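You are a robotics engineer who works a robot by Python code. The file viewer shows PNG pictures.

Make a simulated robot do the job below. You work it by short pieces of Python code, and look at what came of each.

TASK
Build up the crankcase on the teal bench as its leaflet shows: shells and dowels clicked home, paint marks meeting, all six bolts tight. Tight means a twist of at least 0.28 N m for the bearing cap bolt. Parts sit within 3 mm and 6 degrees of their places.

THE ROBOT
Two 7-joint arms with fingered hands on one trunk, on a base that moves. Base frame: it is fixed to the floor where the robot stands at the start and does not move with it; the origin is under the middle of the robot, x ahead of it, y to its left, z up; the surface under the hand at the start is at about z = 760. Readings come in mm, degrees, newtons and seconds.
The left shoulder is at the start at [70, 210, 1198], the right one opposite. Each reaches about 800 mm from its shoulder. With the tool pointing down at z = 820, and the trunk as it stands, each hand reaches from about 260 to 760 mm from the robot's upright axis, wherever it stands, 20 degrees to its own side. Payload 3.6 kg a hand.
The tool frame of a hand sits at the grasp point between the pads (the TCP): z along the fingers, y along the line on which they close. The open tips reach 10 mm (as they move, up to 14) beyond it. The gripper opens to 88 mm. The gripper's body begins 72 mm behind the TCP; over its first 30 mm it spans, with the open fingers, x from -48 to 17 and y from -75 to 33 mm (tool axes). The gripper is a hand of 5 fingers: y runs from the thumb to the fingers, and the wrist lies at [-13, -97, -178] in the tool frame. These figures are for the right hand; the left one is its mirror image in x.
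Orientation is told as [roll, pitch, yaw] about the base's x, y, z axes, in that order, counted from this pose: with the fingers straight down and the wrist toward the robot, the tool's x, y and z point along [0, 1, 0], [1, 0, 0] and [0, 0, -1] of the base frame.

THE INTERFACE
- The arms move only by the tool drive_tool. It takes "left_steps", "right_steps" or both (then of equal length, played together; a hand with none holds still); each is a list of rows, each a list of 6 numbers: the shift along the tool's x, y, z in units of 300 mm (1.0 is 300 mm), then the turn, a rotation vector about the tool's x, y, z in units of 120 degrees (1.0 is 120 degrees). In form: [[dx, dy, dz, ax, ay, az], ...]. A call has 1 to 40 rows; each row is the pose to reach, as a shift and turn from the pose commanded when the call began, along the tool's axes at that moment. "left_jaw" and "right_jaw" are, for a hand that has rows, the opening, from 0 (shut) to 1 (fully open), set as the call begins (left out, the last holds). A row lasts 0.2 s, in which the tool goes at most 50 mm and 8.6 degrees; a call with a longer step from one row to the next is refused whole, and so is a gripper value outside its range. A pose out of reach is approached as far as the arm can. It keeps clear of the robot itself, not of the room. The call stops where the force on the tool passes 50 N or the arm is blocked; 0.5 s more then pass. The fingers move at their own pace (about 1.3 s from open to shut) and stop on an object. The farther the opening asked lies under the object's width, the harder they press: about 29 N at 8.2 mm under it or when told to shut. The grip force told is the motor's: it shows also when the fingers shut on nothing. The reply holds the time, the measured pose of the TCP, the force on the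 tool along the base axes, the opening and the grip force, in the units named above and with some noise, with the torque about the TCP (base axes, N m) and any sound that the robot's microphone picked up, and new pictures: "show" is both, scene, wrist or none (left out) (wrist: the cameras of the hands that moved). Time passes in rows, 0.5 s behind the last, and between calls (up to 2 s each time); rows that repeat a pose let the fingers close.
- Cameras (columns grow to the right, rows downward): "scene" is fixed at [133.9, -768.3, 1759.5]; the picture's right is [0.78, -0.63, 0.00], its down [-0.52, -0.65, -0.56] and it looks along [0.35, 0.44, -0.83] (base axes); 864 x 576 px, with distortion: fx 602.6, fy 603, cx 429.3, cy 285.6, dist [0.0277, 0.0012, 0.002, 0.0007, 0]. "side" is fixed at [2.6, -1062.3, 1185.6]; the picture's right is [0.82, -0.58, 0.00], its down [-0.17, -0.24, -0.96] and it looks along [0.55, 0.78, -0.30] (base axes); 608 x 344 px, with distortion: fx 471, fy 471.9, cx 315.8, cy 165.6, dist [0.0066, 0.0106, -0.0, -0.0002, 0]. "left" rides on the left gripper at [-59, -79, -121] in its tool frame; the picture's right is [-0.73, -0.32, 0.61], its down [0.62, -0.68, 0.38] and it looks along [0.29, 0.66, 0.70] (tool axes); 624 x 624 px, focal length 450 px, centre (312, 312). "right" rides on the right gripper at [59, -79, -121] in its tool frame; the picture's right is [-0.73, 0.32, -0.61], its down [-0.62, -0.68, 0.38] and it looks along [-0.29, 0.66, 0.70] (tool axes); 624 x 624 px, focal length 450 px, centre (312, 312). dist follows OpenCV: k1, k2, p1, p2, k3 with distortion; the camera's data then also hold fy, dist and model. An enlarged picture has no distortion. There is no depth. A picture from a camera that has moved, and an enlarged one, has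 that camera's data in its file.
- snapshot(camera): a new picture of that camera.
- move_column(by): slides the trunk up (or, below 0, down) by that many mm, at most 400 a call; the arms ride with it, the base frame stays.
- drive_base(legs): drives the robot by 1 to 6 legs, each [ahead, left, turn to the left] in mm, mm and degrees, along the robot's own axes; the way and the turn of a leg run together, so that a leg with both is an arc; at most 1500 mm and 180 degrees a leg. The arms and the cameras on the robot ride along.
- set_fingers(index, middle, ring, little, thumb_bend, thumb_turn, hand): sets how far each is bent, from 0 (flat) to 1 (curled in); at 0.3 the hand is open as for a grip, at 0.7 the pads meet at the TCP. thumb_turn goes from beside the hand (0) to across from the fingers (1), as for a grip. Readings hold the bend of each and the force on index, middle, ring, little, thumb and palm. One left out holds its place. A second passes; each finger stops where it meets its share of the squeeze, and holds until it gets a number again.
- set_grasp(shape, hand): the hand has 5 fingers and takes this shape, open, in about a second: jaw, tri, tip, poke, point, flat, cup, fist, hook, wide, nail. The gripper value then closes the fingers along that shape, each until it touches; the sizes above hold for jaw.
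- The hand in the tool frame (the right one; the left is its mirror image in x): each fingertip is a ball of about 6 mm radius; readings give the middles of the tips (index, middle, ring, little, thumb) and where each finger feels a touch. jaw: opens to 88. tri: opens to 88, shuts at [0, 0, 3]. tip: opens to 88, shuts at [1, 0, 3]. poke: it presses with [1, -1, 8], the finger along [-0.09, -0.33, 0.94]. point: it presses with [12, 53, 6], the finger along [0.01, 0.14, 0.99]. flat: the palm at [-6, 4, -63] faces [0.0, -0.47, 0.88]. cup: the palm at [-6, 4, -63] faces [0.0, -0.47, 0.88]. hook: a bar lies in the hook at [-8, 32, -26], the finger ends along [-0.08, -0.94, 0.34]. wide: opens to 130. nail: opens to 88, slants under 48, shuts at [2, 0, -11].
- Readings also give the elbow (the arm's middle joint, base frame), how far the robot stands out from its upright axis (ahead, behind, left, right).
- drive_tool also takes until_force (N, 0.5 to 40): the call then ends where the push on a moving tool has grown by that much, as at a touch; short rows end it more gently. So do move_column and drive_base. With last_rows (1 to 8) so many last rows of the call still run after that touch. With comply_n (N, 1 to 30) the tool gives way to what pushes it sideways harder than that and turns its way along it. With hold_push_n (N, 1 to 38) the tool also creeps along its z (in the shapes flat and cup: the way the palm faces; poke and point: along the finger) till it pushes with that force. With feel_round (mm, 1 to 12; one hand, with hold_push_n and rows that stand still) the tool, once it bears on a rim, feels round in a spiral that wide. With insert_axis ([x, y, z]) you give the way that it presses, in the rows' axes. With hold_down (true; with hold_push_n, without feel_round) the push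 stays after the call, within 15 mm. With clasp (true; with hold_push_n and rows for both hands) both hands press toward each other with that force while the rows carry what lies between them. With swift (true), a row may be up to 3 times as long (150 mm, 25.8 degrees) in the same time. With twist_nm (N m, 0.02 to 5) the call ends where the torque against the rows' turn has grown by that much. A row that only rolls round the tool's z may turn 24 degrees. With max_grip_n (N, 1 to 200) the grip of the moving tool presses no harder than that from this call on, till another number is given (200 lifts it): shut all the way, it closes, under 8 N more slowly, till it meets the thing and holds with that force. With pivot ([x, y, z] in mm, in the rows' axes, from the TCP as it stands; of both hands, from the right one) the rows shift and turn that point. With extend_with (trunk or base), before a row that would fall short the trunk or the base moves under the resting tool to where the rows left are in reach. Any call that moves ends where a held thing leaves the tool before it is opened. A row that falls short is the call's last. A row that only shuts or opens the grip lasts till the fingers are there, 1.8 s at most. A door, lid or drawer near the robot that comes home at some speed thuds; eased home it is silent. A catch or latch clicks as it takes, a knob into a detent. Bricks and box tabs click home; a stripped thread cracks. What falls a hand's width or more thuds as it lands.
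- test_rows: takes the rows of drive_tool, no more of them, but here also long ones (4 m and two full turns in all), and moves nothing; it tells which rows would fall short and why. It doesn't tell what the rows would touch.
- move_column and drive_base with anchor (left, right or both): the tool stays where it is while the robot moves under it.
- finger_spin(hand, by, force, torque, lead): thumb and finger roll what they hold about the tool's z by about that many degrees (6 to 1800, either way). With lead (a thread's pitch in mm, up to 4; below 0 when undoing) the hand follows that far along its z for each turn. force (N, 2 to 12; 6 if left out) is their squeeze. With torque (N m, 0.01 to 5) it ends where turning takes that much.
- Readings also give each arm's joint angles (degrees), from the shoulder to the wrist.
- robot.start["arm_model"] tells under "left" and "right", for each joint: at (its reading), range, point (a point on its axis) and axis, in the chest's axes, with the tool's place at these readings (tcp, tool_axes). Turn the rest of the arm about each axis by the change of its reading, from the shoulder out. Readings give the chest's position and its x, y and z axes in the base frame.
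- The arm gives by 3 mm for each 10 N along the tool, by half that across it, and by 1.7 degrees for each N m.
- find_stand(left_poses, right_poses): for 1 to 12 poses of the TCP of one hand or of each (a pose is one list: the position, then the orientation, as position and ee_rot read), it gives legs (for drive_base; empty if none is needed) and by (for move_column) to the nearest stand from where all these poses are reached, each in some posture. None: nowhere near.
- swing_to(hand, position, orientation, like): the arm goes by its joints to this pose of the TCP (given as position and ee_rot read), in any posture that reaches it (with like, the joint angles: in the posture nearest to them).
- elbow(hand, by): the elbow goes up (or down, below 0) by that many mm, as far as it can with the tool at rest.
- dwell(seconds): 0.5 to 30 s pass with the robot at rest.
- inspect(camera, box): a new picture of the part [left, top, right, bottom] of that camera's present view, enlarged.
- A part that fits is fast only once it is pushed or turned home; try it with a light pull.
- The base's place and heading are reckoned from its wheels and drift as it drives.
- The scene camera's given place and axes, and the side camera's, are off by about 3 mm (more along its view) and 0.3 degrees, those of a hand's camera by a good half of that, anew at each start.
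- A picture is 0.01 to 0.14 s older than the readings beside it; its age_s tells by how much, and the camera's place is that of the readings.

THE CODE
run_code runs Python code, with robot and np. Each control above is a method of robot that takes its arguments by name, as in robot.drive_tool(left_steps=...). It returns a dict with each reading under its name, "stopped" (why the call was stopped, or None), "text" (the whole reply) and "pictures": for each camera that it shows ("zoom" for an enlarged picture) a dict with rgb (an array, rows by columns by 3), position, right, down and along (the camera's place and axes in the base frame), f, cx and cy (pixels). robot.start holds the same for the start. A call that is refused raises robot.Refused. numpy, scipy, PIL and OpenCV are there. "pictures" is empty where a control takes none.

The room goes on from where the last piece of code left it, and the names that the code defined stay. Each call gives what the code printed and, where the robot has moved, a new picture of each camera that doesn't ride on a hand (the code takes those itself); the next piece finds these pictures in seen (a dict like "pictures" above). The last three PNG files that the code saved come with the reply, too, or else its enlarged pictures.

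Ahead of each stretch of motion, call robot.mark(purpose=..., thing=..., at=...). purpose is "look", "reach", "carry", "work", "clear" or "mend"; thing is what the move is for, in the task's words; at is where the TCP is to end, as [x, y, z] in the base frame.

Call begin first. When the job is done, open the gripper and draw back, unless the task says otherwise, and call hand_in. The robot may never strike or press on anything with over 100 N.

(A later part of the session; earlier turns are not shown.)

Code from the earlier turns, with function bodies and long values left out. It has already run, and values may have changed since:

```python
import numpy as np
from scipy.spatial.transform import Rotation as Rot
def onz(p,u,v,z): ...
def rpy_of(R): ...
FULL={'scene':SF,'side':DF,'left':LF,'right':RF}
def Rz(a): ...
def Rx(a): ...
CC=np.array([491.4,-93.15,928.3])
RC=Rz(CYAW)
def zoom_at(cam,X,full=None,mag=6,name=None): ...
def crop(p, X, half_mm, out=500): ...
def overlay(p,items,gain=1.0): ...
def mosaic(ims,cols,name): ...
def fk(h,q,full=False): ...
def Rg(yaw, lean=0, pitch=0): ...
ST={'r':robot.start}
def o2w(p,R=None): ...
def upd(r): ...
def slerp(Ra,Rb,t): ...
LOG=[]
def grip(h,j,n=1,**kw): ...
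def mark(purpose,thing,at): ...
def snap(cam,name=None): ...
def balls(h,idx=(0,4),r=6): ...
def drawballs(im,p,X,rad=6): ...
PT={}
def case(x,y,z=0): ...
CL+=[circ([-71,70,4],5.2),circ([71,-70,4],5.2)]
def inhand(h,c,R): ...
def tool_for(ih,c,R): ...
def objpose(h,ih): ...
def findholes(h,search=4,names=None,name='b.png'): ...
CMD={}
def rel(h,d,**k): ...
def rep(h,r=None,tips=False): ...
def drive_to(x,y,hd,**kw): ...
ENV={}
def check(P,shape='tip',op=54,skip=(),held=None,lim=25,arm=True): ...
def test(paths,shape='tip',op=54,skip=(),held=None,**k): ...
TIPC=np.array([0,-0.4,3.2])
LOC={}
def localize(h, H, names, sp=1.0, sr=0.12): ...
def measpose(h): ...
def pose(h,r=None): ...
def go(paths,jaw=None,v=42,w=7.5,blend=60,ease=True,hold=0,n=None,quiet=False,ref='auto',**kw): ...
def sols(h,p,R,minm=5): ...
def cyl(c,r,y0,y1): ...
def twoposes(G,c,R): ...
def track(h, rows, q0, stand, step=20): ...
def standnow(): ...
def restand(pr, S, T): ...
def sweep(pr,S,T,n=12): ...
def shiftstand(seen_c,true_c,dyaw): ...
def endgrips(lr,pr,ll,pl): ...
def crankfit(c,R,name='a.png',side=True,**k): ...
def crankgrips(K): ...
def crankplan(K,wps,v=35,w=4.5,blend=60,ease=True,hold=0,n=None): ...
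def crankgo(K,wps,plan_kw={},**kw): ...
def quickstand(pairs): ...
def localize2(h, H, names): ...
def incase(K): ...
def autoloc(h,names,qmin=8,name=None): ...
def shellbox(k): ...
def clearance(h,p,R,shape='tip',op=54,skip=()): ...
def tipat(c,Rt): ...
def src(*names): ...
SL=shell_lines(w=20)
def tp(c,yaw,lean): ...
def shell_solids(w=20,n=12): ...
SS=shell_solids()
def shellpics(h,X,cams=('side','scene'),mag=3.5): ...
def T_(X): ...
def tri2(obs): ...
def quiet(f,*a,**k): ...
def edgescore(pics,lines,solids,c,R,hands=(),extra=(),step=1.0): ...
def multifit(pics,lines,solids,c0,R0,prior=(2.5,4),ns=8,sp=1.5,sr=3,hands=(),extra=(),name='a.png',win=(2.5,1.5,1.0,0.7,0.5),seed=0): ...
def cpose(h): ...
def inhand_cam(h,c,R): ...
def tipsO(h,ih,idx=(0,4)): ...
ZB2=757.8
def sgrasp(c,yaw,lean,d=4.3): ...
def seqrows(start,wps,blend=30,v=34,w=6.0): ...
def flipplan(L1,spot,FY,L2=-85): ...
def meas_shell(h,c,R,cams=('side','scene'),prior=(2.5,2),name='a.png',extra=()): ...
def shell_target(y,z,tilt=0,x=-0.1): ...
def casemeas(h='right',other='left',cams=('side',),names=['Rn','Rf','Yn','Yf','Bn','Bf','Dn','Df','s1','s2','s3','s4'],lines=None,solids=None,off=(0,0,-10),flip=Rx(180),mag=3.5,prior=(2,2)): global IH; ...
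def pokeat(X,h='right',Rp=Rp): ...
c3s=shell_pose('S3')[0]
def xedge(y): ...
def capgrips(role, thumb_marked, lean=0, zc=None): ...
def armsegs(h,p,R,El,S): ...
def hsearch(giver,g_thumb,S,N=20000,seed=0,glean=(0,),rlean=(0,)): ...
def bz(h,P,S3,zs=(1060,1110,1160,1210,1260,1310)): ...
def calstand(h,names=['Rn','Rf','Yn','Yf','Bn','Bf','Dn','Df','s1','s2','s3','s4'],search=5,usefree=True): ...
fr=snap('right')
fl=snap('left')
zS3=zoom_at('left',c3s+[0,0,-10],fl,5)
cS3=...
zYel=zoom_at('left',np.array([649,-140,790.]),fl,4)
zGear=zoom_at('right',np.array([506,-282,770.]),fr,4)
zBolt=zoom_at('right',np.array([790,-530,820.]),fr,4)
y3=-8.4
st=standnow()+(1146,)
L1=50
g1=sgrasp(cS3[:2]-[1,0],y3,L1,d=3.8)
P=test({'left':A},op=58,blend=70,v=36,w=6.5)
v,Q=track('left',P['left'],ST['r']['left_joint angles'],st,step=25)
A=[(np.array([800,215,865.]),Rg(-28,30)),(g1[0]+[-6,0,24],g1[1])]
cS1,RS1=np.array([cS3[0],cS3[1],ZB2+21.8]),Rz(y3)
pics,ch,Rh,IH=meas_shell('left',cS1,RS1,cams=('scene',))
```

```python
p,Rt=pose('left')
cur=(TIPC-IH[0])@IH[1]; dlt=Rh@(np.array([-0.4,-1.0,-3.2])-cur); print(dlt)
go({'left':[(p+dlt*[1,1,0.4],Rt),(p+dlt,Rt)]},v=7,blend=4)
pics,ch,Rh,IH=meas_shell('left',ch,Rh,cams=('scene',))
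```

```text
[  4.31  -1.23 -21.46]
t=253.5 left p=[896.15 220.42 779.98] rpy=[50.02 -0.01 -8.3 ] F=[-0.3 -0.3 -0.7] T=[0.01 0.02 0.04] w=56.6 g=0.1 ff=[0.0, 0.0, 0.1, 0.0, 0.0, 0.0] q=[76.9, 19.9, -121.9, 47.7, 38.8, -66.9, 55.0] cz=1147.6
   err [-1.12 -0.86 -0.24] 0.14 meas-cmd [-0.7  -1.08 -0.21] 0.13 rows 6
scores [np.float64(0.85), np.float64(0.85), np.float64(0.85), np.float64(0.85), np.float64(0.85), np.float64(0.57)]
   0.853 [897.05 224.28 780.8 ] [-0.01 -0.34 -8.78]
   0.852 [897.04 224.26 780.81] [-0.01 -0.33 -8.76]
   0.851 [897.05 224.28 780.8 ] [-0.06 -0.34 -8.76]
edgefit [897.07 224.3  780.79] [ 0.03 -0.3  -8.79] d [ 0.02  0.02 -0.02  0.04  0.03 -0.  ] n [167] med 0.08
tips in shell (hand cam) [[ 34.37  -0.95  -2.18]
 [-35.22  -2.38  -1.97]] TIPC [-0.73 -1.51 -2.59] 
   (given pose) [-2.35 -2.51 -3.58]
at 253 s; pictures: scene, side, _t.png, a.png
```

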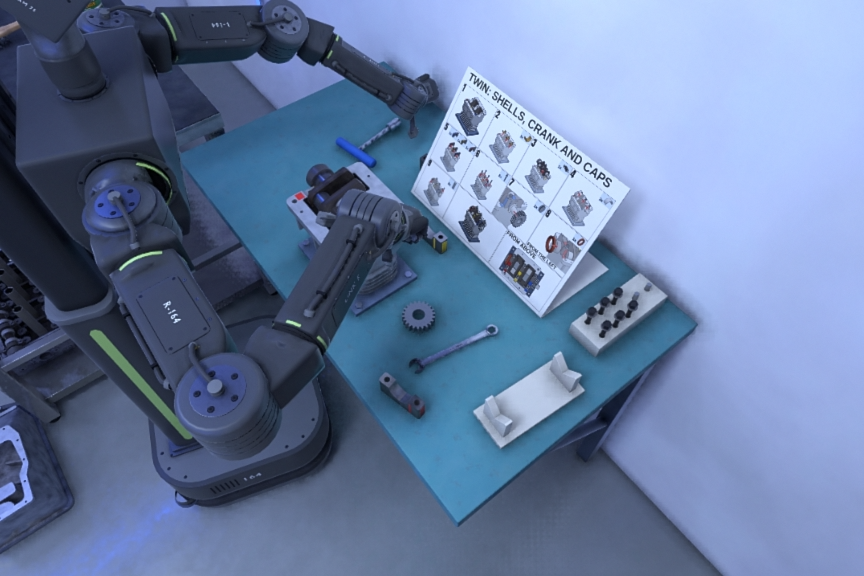

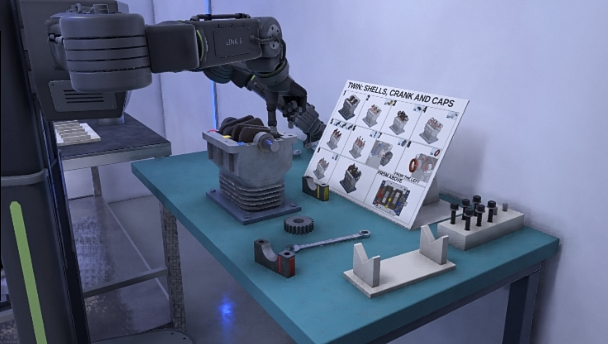

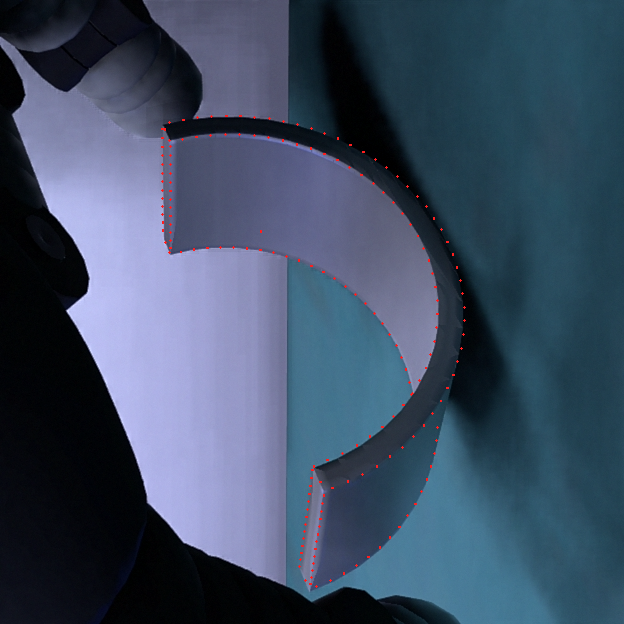

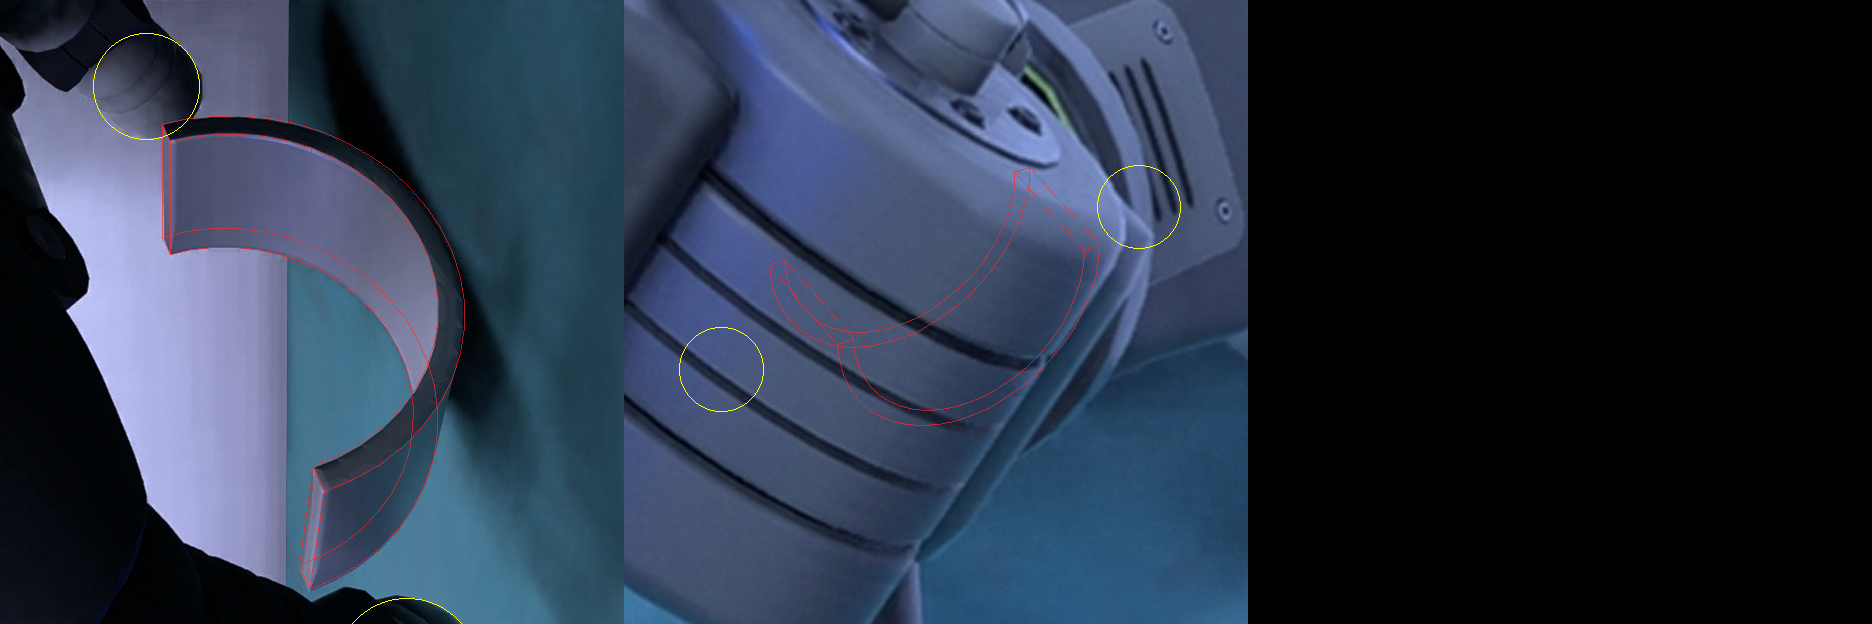

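```python
SA_=standnow(); SB=(45,0,-10)
def lflip(spot,FY,L1=50,L2=86):
    cs=np.array([spot[0],spot[1],ZB2+10]); ux=-Rz(FY)[:,1]; tc=cs+ux*4.3
    rel_=tp(tc+[0,0,1],FY,L1-90)
    roll=[tp(tc+ux*3+[0,0,9],FY,L1-70),tp(tc+ux*3+[0,0,12],FY,10),tp(tc+ux*4+[0,0,11],FY,42),tp(tc+ux*3+[0,0,8],FY,66),tp(tc+ux*1+[0,0,2.5],FY,L2)]
    return cs,tc,rel_,roll
for ys,FY,zc in((200,-74,1230),(230,-74,1230),(170,-74,1230),(200,-85,1230),(200,-74,1260)):
    cs,tc,rel_,roll=lflip((xedge(ys)+41,ys),FY)
    carry=restand((rel_[0]+[25,0,40],rel_[1]),SB,SA_)
    p,Rt=pose('left'); up=(p+[0,0,zc-1147],Rt)
    B=[(np.array([740,255,850.]),Rg(-35,15)),carry]
    rows=seqrows(up,B,blend=80,v=38,w=6.5)
    v,Q=track('left',rows,ST['r']['left_joint angles'],SA_+(zc,),step=25)
    hv=tp(case(0,78,46),-1.2,-4); g2=roll[-1]
    Dp=[(g2[0]+[0,0,26],Rg(FY,70)),(np.array([440,200,835.]),Rg(-60,32)),(np.array([495,150,930.]),Rg(-36,6)),(np.array([500,70,1000.]),Rg(-14,-2)),hv]
    rows2=seqrows((rel_[0]+[25,0,40],rel_[1]),[rel_])+seqrows(rel_,roll,blend=1)+seqrows(g2,Dp,blend=[15,40,50,30])
    v2,Q2=track('left',rows2,Q[-1],SB+(zc,),step=25)
    print(ys,FY,zc,carry[0],round(v,1),np.round(Q[-1]),round(v2,1),np.round(Q2[::8]).astype(int).tolist() if Q2 is not None else None)
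    check({'left':rows},'tip',38,arm=False); check({'left':rows2},'tip',60,arm=False)
```

```text
200 -74 1230 [541.35 244.09 811.25] 14.5 [ 27.  64. -62.  88. 124. -65. -56.] 7.7 [[44, 66, -87, 88, 135, -58, -62], [26, 75, -74, 108, 108, -32, -56], [9, 77, -78, 127, -37, -31, 47], [-16, 57, -65, 107, -94, -60, 50], [9, 68, -89, 122, -70, -63, 48], [88, 73, -134, 135, 2, -47, 59], [109, 44, -124, 134, 45, -67, 105]]
left hand clearance {'wall': (25.0, 0, (-2, 35, -30))} 
   arm (min,max over elbow, row) {} 
   margins []
left hand clearance {'bench': (3.1, 3, (0, -36, 3)), 'kflange': (15.1, 51, (0, -36, 3)), 'crankin': (11.1, 51, (0, -36, 3))} 
   arm (min,max over elbow, row) {} 
   margins []
230 -74 1230 [546.45 273.66 811.25] 14.4 [ 29.  67. -66.  85. 128. -67. -61.] 7.7 [[41, 68, -83, 85, 135, -62, -66], [15, 77, -62, 106, 113, -36, -64], [-43, 70, -19, 125, -18, -18, 19], [-21, 60, -59, 106, -98, -59, 56], [10, 72, -91, 121, -73, -62, 53], [88, 73, -134, 135, 2, -47, 59], [109, 44, -124, 134, 45, -67, 105]]
left hand clearance {'wall': (25.0, 0, (-2, 35, -30))} 
   arm (min,max over elbow, row) {} 
   margins []
left hand clearance {'bench': (3.1, 3, (0, -36, 3)), 'kflange': (15.1, 51, (0, -36, 3)), 'crankin': (11.1, 51, (0, -36, 3))} 
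   arm (min,max over elbow, row) {} 
   margins []
170 -74 1230 [536.25 214.52 811.25] 14.6 [ 21.  60. -53.  90. 116. -66. -49.] 7.7 [[35, 63, -74, 90, 126, -58, -55], [26, 71, -73, 110, 99, -32, -46], [20, 73, -89, 128, -33, -37, 43], [-10, 54, -72, 108, -90, -63, 44], [9, 64, -89, 123, -68, -64, 44], [88, 73, -134, 135, 1, -47, 59], [113, 41, -129, 134, 45, -64, 108]]
left hand clearance {'wall': (25.0, 0, (-2, 35, -30))} 
   arm (min,max over elbow, row) {} 
   margins []
left hand clearance {'bench': (3.1, 3, (0, -36, 3)), 'kflange': (15.1, 51, (0, -36, 3)), 'crankin': (11.1, 51, (0, -36, 3))} 
   arm (min,max over elbow, row) {} 
   margins []
200 -85 1230 [541.26 244.52 811.25] 14.4 [ 51.  62. -92.  84. 133. -66. -65.] 7.7 [[65, 60, -114, 84, 144, -60, -73], [10, 69, -50, 105, 102, -49, -61], [-43, 24, 10, 124, 59, -48, -95], [-47, 34, -12, 105, 18, 27, -83], [-51, 26, 1, 120, -55, 8, -2], [53, 78, -101, 135, -2, -47, 46], [114, 49, -131, 136, 43, -60, 97]]
left hand clearance {} 
   arm (min,max over elbow, row) {} 
   margins []
left hand clearance {'bench': (3.1, 3, (0, -36, 3)), 'kflange': (15.1, 52, (0, -36, 3)), 'crankin': (11.1, 52, (0, -36, 3))} 
   arm (min,max over elbow, row) {} 
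   margins []
200 -74 1260 [541.35 244.09 811.25] 14.5 [ 27.  60. -64.  82. 124. -65. -59.] 9.8 [[41, 62, -86, 82, 135, -58, -66], [16, 70, -65, 103, 106, -34, -59], [-32, 61, -28, 121, -12, -20, 6], [-21, 51, -57, 99, -101, -56, 55], [2, 64, -82, 115, -74, -60, 51], [76, 71, -127, 131, -4, -46, 61], [104, 43, -126, 132, 39, -66, 107]]
left hand clearance {'wall': (25.0, 0, (-2, 35, -30))} 
   arm (min,max over elbow, row) {} 
   margins []
left hand clearance {'bench': (3.1, 3, (0, -36, 3)), 'kflange': (15.1, 51, (0, -36, 3)), 'crankin': (11.1, 51, (0, -36, 3))} 
   arm (min,max over elbow, row) {} 
   margins []
at 253 s; pictures: none, as the robot has not moved
```

```python
for nm,(u,v) in {'bottle':(104,113),'tray1':(43,128),'tray2':(95,126),'tray3':(58,146),'red':(110,121),'corner':(168,143),'edge':(0,162)}.items(): print(nm,onz(FULL['side'],u,v,785))
print(onz(FULL['scene'],221,117,785),onz(FULL['scene'],85,177,785))
def elbows(h,Q,S):
    out=[]
    for q in Q:
        r=fk(h,q); out.append(r)
    return out
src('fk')
```

```text
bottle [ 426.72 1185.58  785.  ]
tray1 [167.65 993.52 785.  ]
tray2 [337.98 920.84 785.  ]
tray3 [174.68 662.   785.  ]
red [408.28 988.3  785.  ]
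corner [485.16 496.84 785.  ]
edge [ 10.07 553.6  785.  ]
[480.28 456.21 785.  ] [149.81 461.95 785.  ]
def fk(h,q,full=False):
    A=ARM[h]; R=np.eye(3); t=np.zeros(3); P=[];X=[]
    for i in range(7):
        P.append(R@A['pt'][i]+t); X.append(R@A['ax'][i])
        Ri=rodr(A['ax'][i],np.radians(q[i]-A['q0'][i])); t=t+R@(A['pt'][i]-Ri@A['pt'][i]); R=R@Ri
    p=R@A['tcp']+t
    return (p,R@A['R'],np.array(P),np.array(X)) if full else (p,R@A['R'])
at 253 s; pictures: none, as the robot has not moved
```

```python
SB=(35,0,-10); FY=-74; ys=195
p,Rt=pose('left')
go({'left':[(p+Rh@np.array([0.5,0.4,-0.7]),Rt)]},jaw={'left':0},n=1,hold=6,max_grip_n=5)
r=ST['r']; assert 33<r['left_gripper_width']<40 and r['left_finger_force']>3.5
pics,ch,Rh,IH=meas_shell('left',ch,Rh,cams=(),name='c.png')
d_=-((TIPC-IH[0])@IH[1])[2]; assert 2<d_<5.8
cs=np.array([xedge(ys)+41,ys,ZB2+10]); Rs=Rz(FY)@Rx(-90)
put=tool_for(IH,cs,Rs); print(put[0],rpy_of(put[1]))
mark('carry','third upper (silver) shell',put[0])
r=upd(robot.move_column(by=90)); CMD.clear(); LOG.append(r['text']); rep('left'); assert not r['stopped']
carry=restand((put[0]+[30,0,34],put[1]),SB,standnow())
B=[(np.array([740,255,845.]),Rg(-35,15)),carry]
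r=go({'left':B},blend=80,v=36,w=6.5); assert not r['stopped']
drive_to(*SB)
fr=snap('right'); fl=snap('left')
c,R=objpose('left',IH)
mosaic([overlay(fl,[(SL,c,R)]),overlay(fr,[(CL,CC,RC)])],2,'a.png')
```

```text
t=255.8 left p=[897.44 220.8  779.73] rpy=[49.99 -0.07 -8.38] F=[-0.4  0.3  0.4] T=[ 0.02  0.04 -0.02] w=38.3 g=5.3 ff=[4.5, 0.1, 0.1, 0.0, 4.5, 0.0] q=[76.7, 19.7, -121.8, 47.2, 38.8, -66.6, 54.9] cz=1147.6
   err [0.74 0.06 0.45] 0.11 meas-cmd [ 0.54 -0.62  0.48] 0.08 rows 7
scores [np.float64(0.9), np.float64(0.9), np.float64(0.9), np.float64(0.89), np.float64(0.89), np.float64(0.44)]
   0.898 [898.78 224.03 781.5 ] [ 0.2   1.62 -8.38]
   0.898 [898.67 223.9  781.56] [ 0.14  1.69 -8.36]
   0.896 [898.78 224.04 781.5 ] [ 0.18  1.6  -8.39]
edgefit [898.73 223.96 781.53] [ 0.18  1.67 -8.36] d [-0.05 -0.07  0.03 -0.01  0.05  0.01] n [117] med 0.09
tips in shell (hand cam) [[ 24.04  -1.55  -3.43]
 [-26.54  -2.7   -4.85]] TIPC [-0.55 -1.27 -4.19] 
   (given pose) [ 0.47 -0.96 -3.11]
[377.14 194.63 771.51] [-40.21  -0.   -72.19]
t=257.7 left p=[898.95 220.61 869.34] rpy=[50.04 -0.02 -8.39] F=[0.  0.5 0.1] T=[ 0.01 -0.01  0.01] w=38.3 g=5.0 ff=[4.6, 0.0, 0.1, 0.0, 4.7, 0.0] q=[77.9, 19.7, -123.5, 48.3, 40.1, -66.7, 55.5] cz=1233.7
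t=262.2 left p=[553.32 237.85 805.72] rpy=[-40.47  -0.11 -80.88] F=[-0.4  0.2 -0.5] T=[ 0.01  0.01 -0.02] w=38.0 g=5.1 ff=[4.3, 0.0, 0.0, 0.0, 4.4, 0.0] q=[58.6, 63.6, -106.4, 84.3, 146.9, -54.8, -68.8] cz=1235.5
   err [-2.06  0.31  0.21] 0.29 meas-cmd [-2.79  0.41  0.28] 0.4 rows 20
leg [ -94.57 -128.38] 8.624819209911951
base [35.7, 2.6, -9.5] [38.5, 2.9, 1235.5] None
t=264.3 left p=[404.49 197.12 805.65] rpy=[-40.36  -0.22 -72.11] F=[-0.4 -0.3 -0.1] T=[0.02 0.01 0.01] w=38.0 g=5.5 ff=[4.3, 0.1, 0.0, 0.0, 4.5, 0.0] q=[58.6, 63.7, -106.3, 84.3, 146.8, -54.6, -69.0] cz=1235.5
t=264.3 right p=[ 413.64 -305.54 1070.44] rpy=[-0.01  0.23 35.33] F=[0.2 0.4 0.7] T=[-0.03  0.01 -0.01] w=51.2 g=0.0 ff=[0.0, 0.0, 0.0, 0.0, 0.0, 0.0] q=[93.9, 81.0, -91.3, 129.0, 89.9, -54.8, 3.5] cz=1235.5
at 264 s; pictures: scene, side, _t.png, c.png, a.png
```

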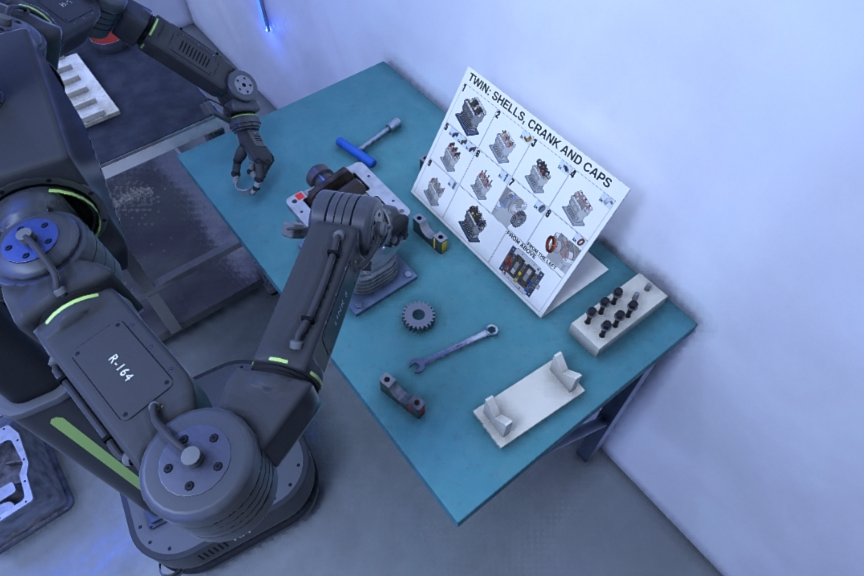

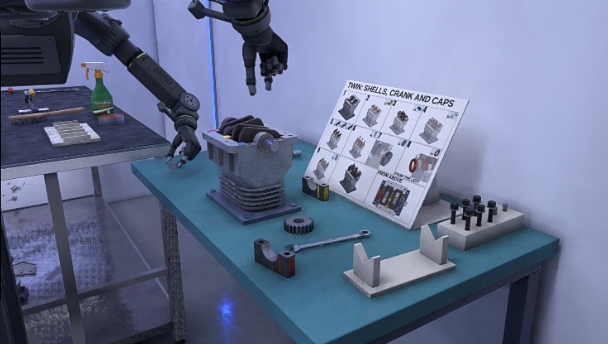

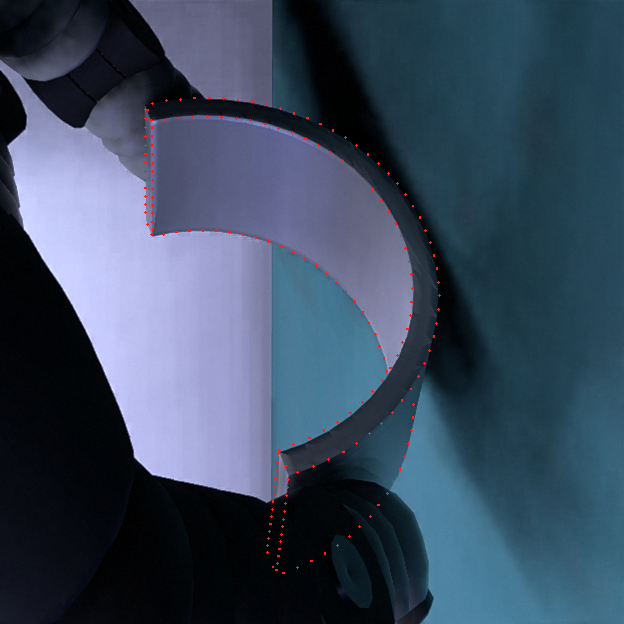

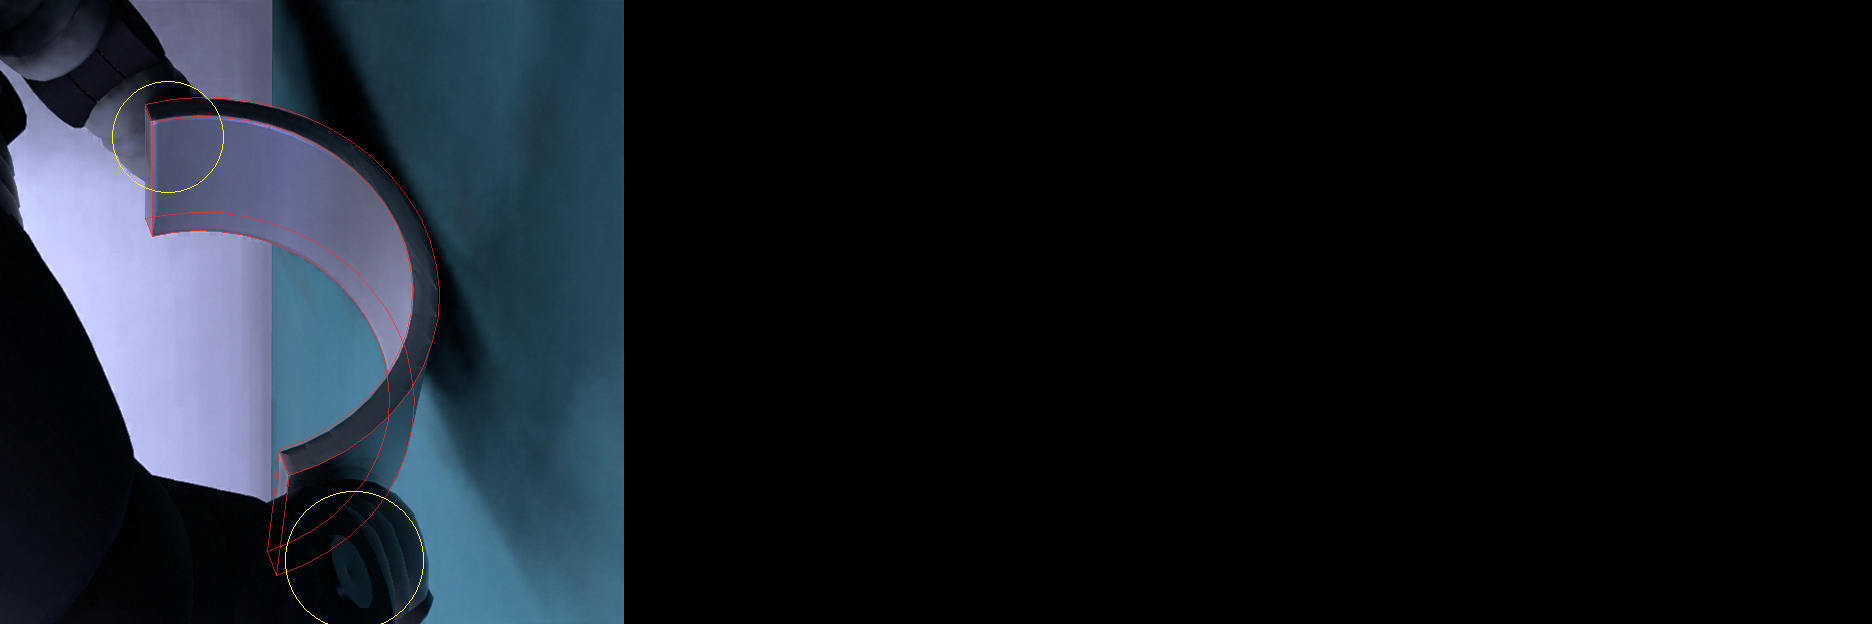

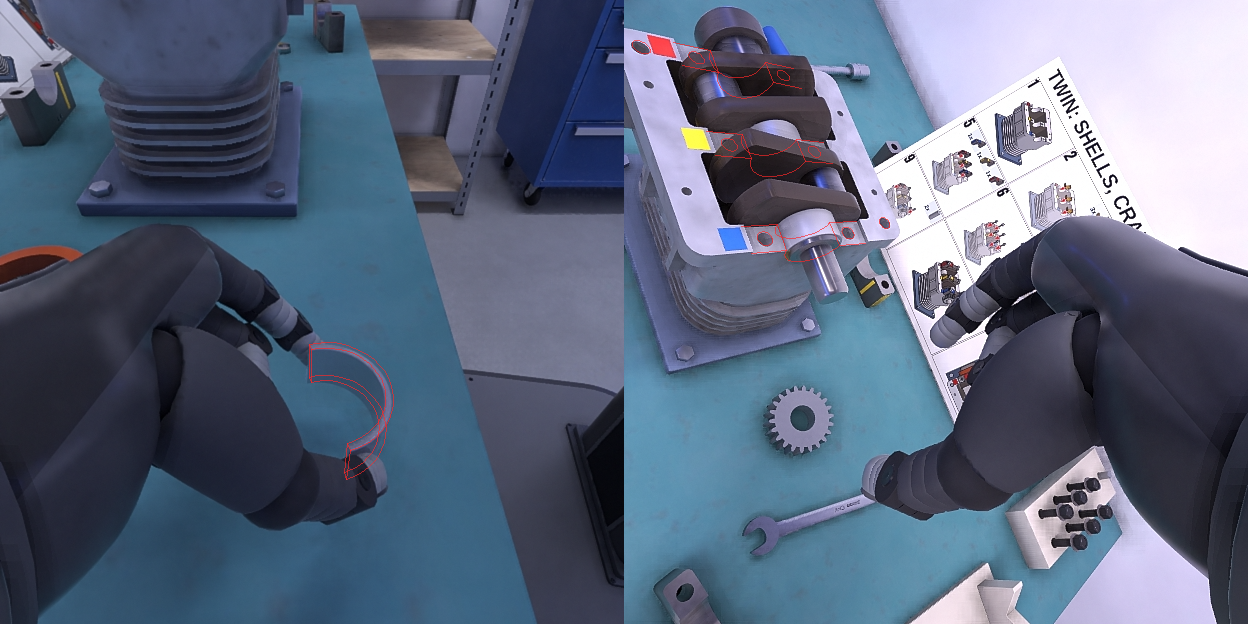

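```python
H,ok=calstand('right')
fr=snap('right'); fl=snap('left')
zBolt2=zoom_at('right',np.array([800,-530,820.]),fr,4); zRed=zoom_at('right',np.array([378,-385,790.]),fr,4)
print([onz(fl,u,v,ZB2).round(1) for u,v in((405,180),(462,370),(520,565))])
c,R=objpose('left',IH)
pics=shellpics('left',c+R@[0,0,-10])
c3,R3=multifit(pics[1:],SL,SS,c,R,hands=('left',),name='b.png',ns=6,prior=(3,3))
IH=inhand('left',c3,R3); print((TIPC-IH[0])@IH[1],Rot.from_matrix(R3@Rx(90)).as_euler('xyz',degrees=True))
put=tool_for(IH,cs,Rz(FY)@Rx(-90)); print(put[0],rpy_of(put[1]))
```

```text
['Bn', 'Bf', 'Dn', 'Df', 's1', 's2', 's3', 's4'] [[-0.1, -0.5], [-0.3, -0.2], [-0.7, -0.9], [-0.4, -0.2], [-0.6, -0.8], [-0.2, -0.8], [-0.6, -0.2], [-0.5, -0.2]]
localize right [-0.52  0.53  0.47 -0.02  0.02 -0.21] res [0.02 0.09 0.05 0.04 0.02 0.05 0.04 0.02]
stand 5 [-0.38 -3.94 -0.53]
[array([335.4, -36.3, 757.8]), array([337.6, 148.4, 757.8]), array([338.8, 235.6, 757.8])]
scores [np.float64(0.79), np.float64(0.79), np.float64(0.79), np.float64(0.79), np.float64(0.79), np.float64(0.42)]
   0.787 [409.33 199.74 801.67] [-85.62   0.23 -74.23]
   0.787 [409.33 199.74 801.68] [-85.61   0.23 -74.23]
   0.787 [409.33 199.74 801.69] [-85.6    0.25 -74.19]
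edgefit [409.33 199.75 801.68] [-85.61   0.24 -74.23] d [ 0.    0.01  0.    0.01 -0.01 -0.01] n [108, 115] med 0.06
[ 1.45 -2.02 -6.23] [  4.39   0.24 -74.23]
[375.91 192.21 772.09] [-44.76  -0.3  -72.06]
at 264 s; pictures: _t.png, b.png
```

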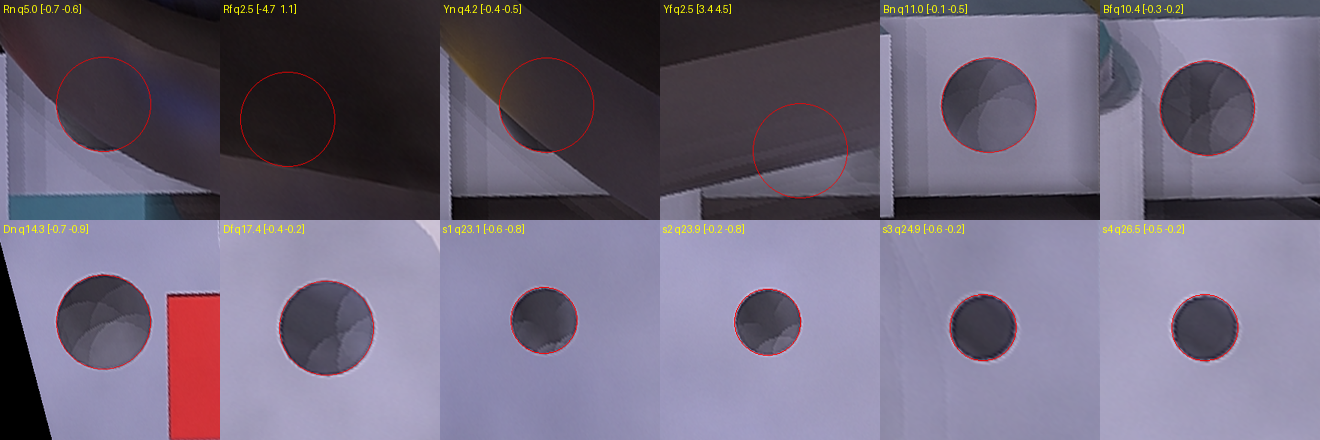

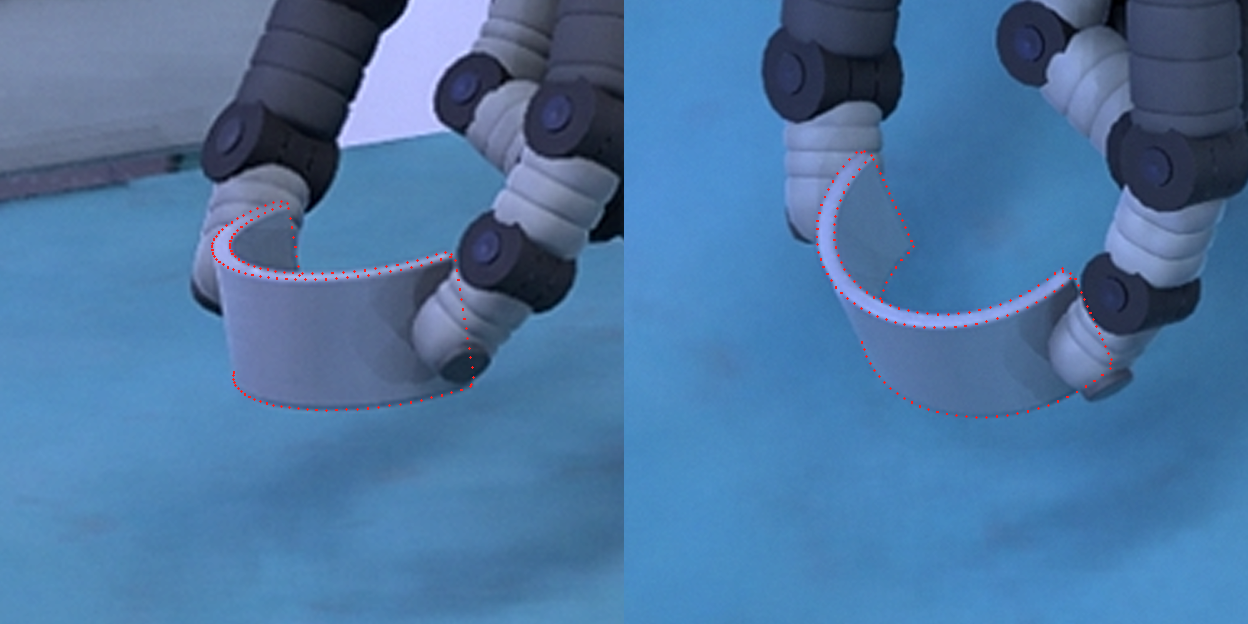

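```python
Rn=slerp(pose('left')[1],put[1],0.55); tgt=(cs+[0,0,0.9]-Rn@IH[0],Rn)
r=go({'left':[(tgt[0]+[0,0,10],Rn),tgt]},blend=7,v=13)
c,R=objpose('left',IH)
pics=shellpics('left',c+R@[0,0,-10])
c3,R3=multifit(pics[1:],SL,SS,c,R,hands=('left',),name='_t.png',ns=5)
low=min((c3+l@R3.T)[:,2].min() for l in SL)-ZB2; print('lowest',low); assert low<3.5
if low>1.6: rel('left',[0,0,-low],n=1)
mark('reach','third upper (silver) shell',tgt[0])
grip('left',61/88)
cS=np.array([c3[0],c3[1],ZB2+10]); RS=Rz(FY)@Rx(-90)
pics=shellpics('left',cS+RS@[0,0,-10])
c3,R3=multifit(pics[1:],SL,SS,cS,RS,hands=('left',),name='b.png',ns=5)
yw=Rot.from_matrix(R3@Rx(90)).as_euler('xyz',degrees=True); print(yw)
assert abs(yw[0])<2.5 and np.linalg.norm(c3-cS)<3.5
FY=yw[2]; cS=np.array([c3[0],c3[1],ZB2+10]); RS=Rz(FY)@Rx(-90)
_,tc,_,roll=lflip(cS[:2],FY,L1=48,L2=86)
P=test({'left':roll},op=61,blend=1,w=6)
```

```text
t=266.1 left p=[374.96 191.87 772.4 ] rpy=[-42.53  -0.22 -72.23] F=[-0.2  0.  -0.1] T=[ 0.01  0.02 -0.04] w=38.0 g=4.6 ff=[4.3, 0.0, 0.0, 0.0, 4.4, 0.1] q=[49.6, 61.5, -102.1, 81.8, 146.8, -53.4, -72.0] cz=1235.6
   err [-0.8  -0.3  -0.45] 0.27 meas-cmd [-1.09 -0.42 -0.61] 0.36 rows 6
scores [np.float64(0.83), np.float64(0.83), np.float64(0.83), np.float64(0.83), np.float64(0.42)]
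   0.835 [379.07 195.22 768.13] [-89.05   0.12 -74.  ]
   0.834 [379.08 195.22 768.13] [-89.04   0.08 -74.04]
   0.833 [379.07 195.22 768.14] [-89.04   0.13 -73.92]
edgefit [379.06 195.22 768.12] [-89.11   0.09 -74.23] d [-0.01  0.   -0.02 -0.04  0.05 -0.23] n [103, 115] med 0.07
lowest -0.018350200364238844
t=267.8 left p=[374.9  191.88 772.46] rpy=[-42.52  -0.22 -72.26] F=[ 0.4  0.  -0.1] T=[ 0.    0.   -0.01] w=60.8 g=0.1 ff=[0.1, 0.0, 0.0, 0.1, 0.0, 0.0] q=[49.6, 61.5, -102.1, 81.9, 146.8, -53.4, -72.0] cz=1235.6
  tips [[0.4, 35.8, 2.4], [7.2, -2.3, -39.6], [21.4, -5.0, -47.1], [31.3, -6.4, -52.0], [-0.3, -38.9, 0.8]] bend [0.42, 0.93, 0.96, 0.97, 0.41, 1.0]
scores [np.float64(0.83), np.float64(0.83), np.float64(0.83), np.float64(0.83), np.float64(0.43)]
   0.826 [378.66 195.03 768.05] [-89.74   0.27 -74.82]
   0.826 [378.65 195.03 768.04] [-89.77   0.25 -74.82]
   0.826 [378.66 195.02 768.06] [-89.74   0.25 -74.8 ]
edgefit [378.66 195.03 768.04] [-89.76   0.25 -74.82] d [-0.   -0.   -0.01 -0.02  0.02 -0.  ] n [126, 150] med 0.07
[  0.24   0.25 -74.82]
24 rows: ['every row is in reach']
left hand clearance {'bench': (3.3, 23, (-3, 34, -42))} 
   arm (min,max over elbow, row) {} 
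   margins [31, 36, 40, 43, 39, 35, 31, 27, 24, 22, 20, 19, 18, 19, 19, 21, 23, 26, 29, 33, 34, 32, 32, 31]
at 268 s; pictures: scene, side, _t.png, b.png
```

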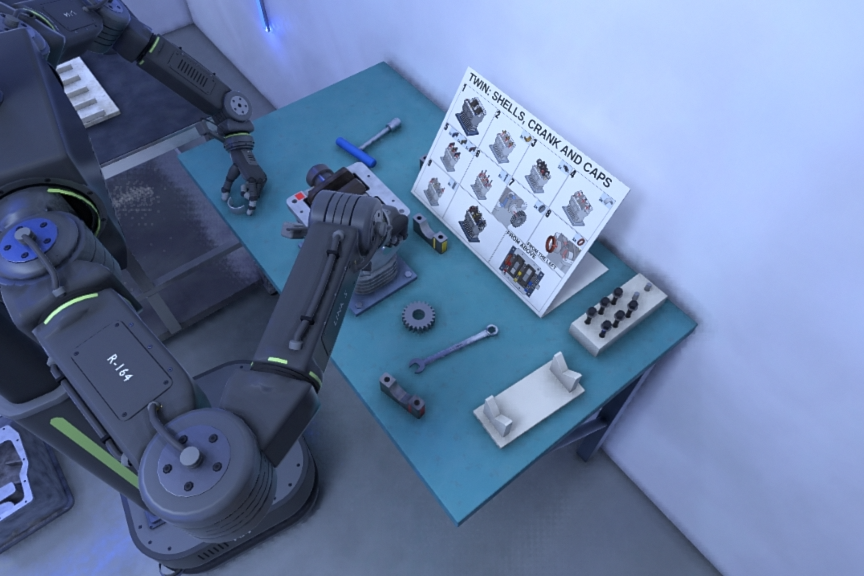

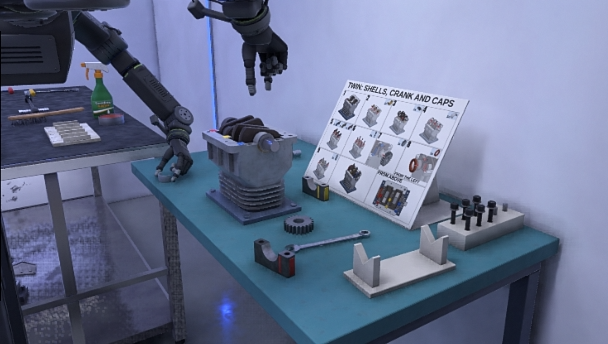

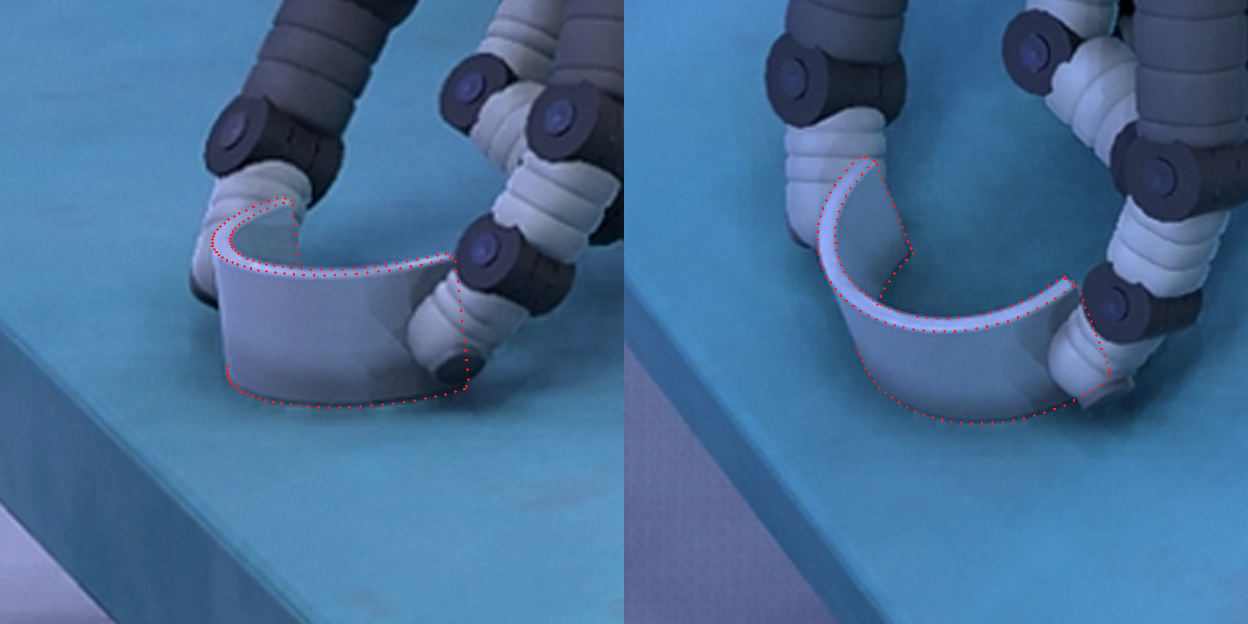

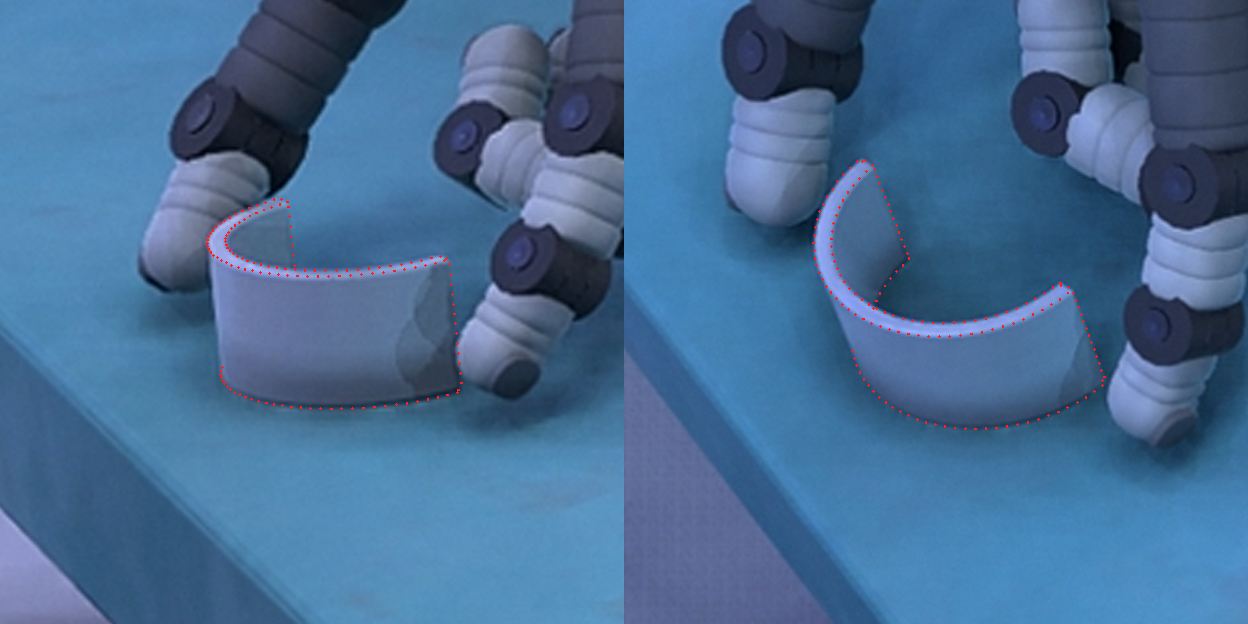

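```python
go({'left':roll},blend=1,w=6.0)
pics=shellpics('left',cS+RS@[0,0,-10])
c3,R3=multifit(pics[1:],SL,SS,cS,RS,hands=('left',),name='_t.png',ns=4)
print((pose('left')[0]+pose('left')[1]@TIPC-c3)@R3)
mosaic([drawballs(overlay(p,[(SL,c3,R3)],1.5),p,balls('left')) for p in pics],3,'a.png')
```

```text
t=273.0 left p=[371.44 192.11 771.14] rpy=[ 85.63  -0.07 -74.89] F=[-0.4 -0.2 -0.6] T=[ 0.01 -0.02  0.01] w=60.8 g=0.1 ff=[0.0, 0.0, 0.0, 0.1, 0.0, 0.0] q=[-8.7, 52.5, -73.4, 96.8, -100.9, -69.1, 51.0] cz=1235.2
   err [ 0.88 -0.31  0.62] 0.38 meas-cmd [ 0.41 -0.67  0.5 ] 0.32 rows 24
scores [np.float64(0.78), np.float64(0.78), np.float64(0.78), np.float64(0.5)]
   0.777 [378.63 195.02 768.06] [-89.92   0.24 -75.02]
   0.776 [378.63 195.   768.08] [-89.94   0.25 -75.01]
   0.776 [378.63 195.01 768.06] [-89.96   0.25 -75.03]
edgefit [378.63 195.01 768.07] [-89.95   0.25 -75.02] d [-0.01 -0.01  0.01  0.01  0.03  0.  ] n [25, 73] med 0.05
[ 0.52 -2.83 -4.5 ]
at 273 s; pictures: scene, side, _t.png, a.png
```

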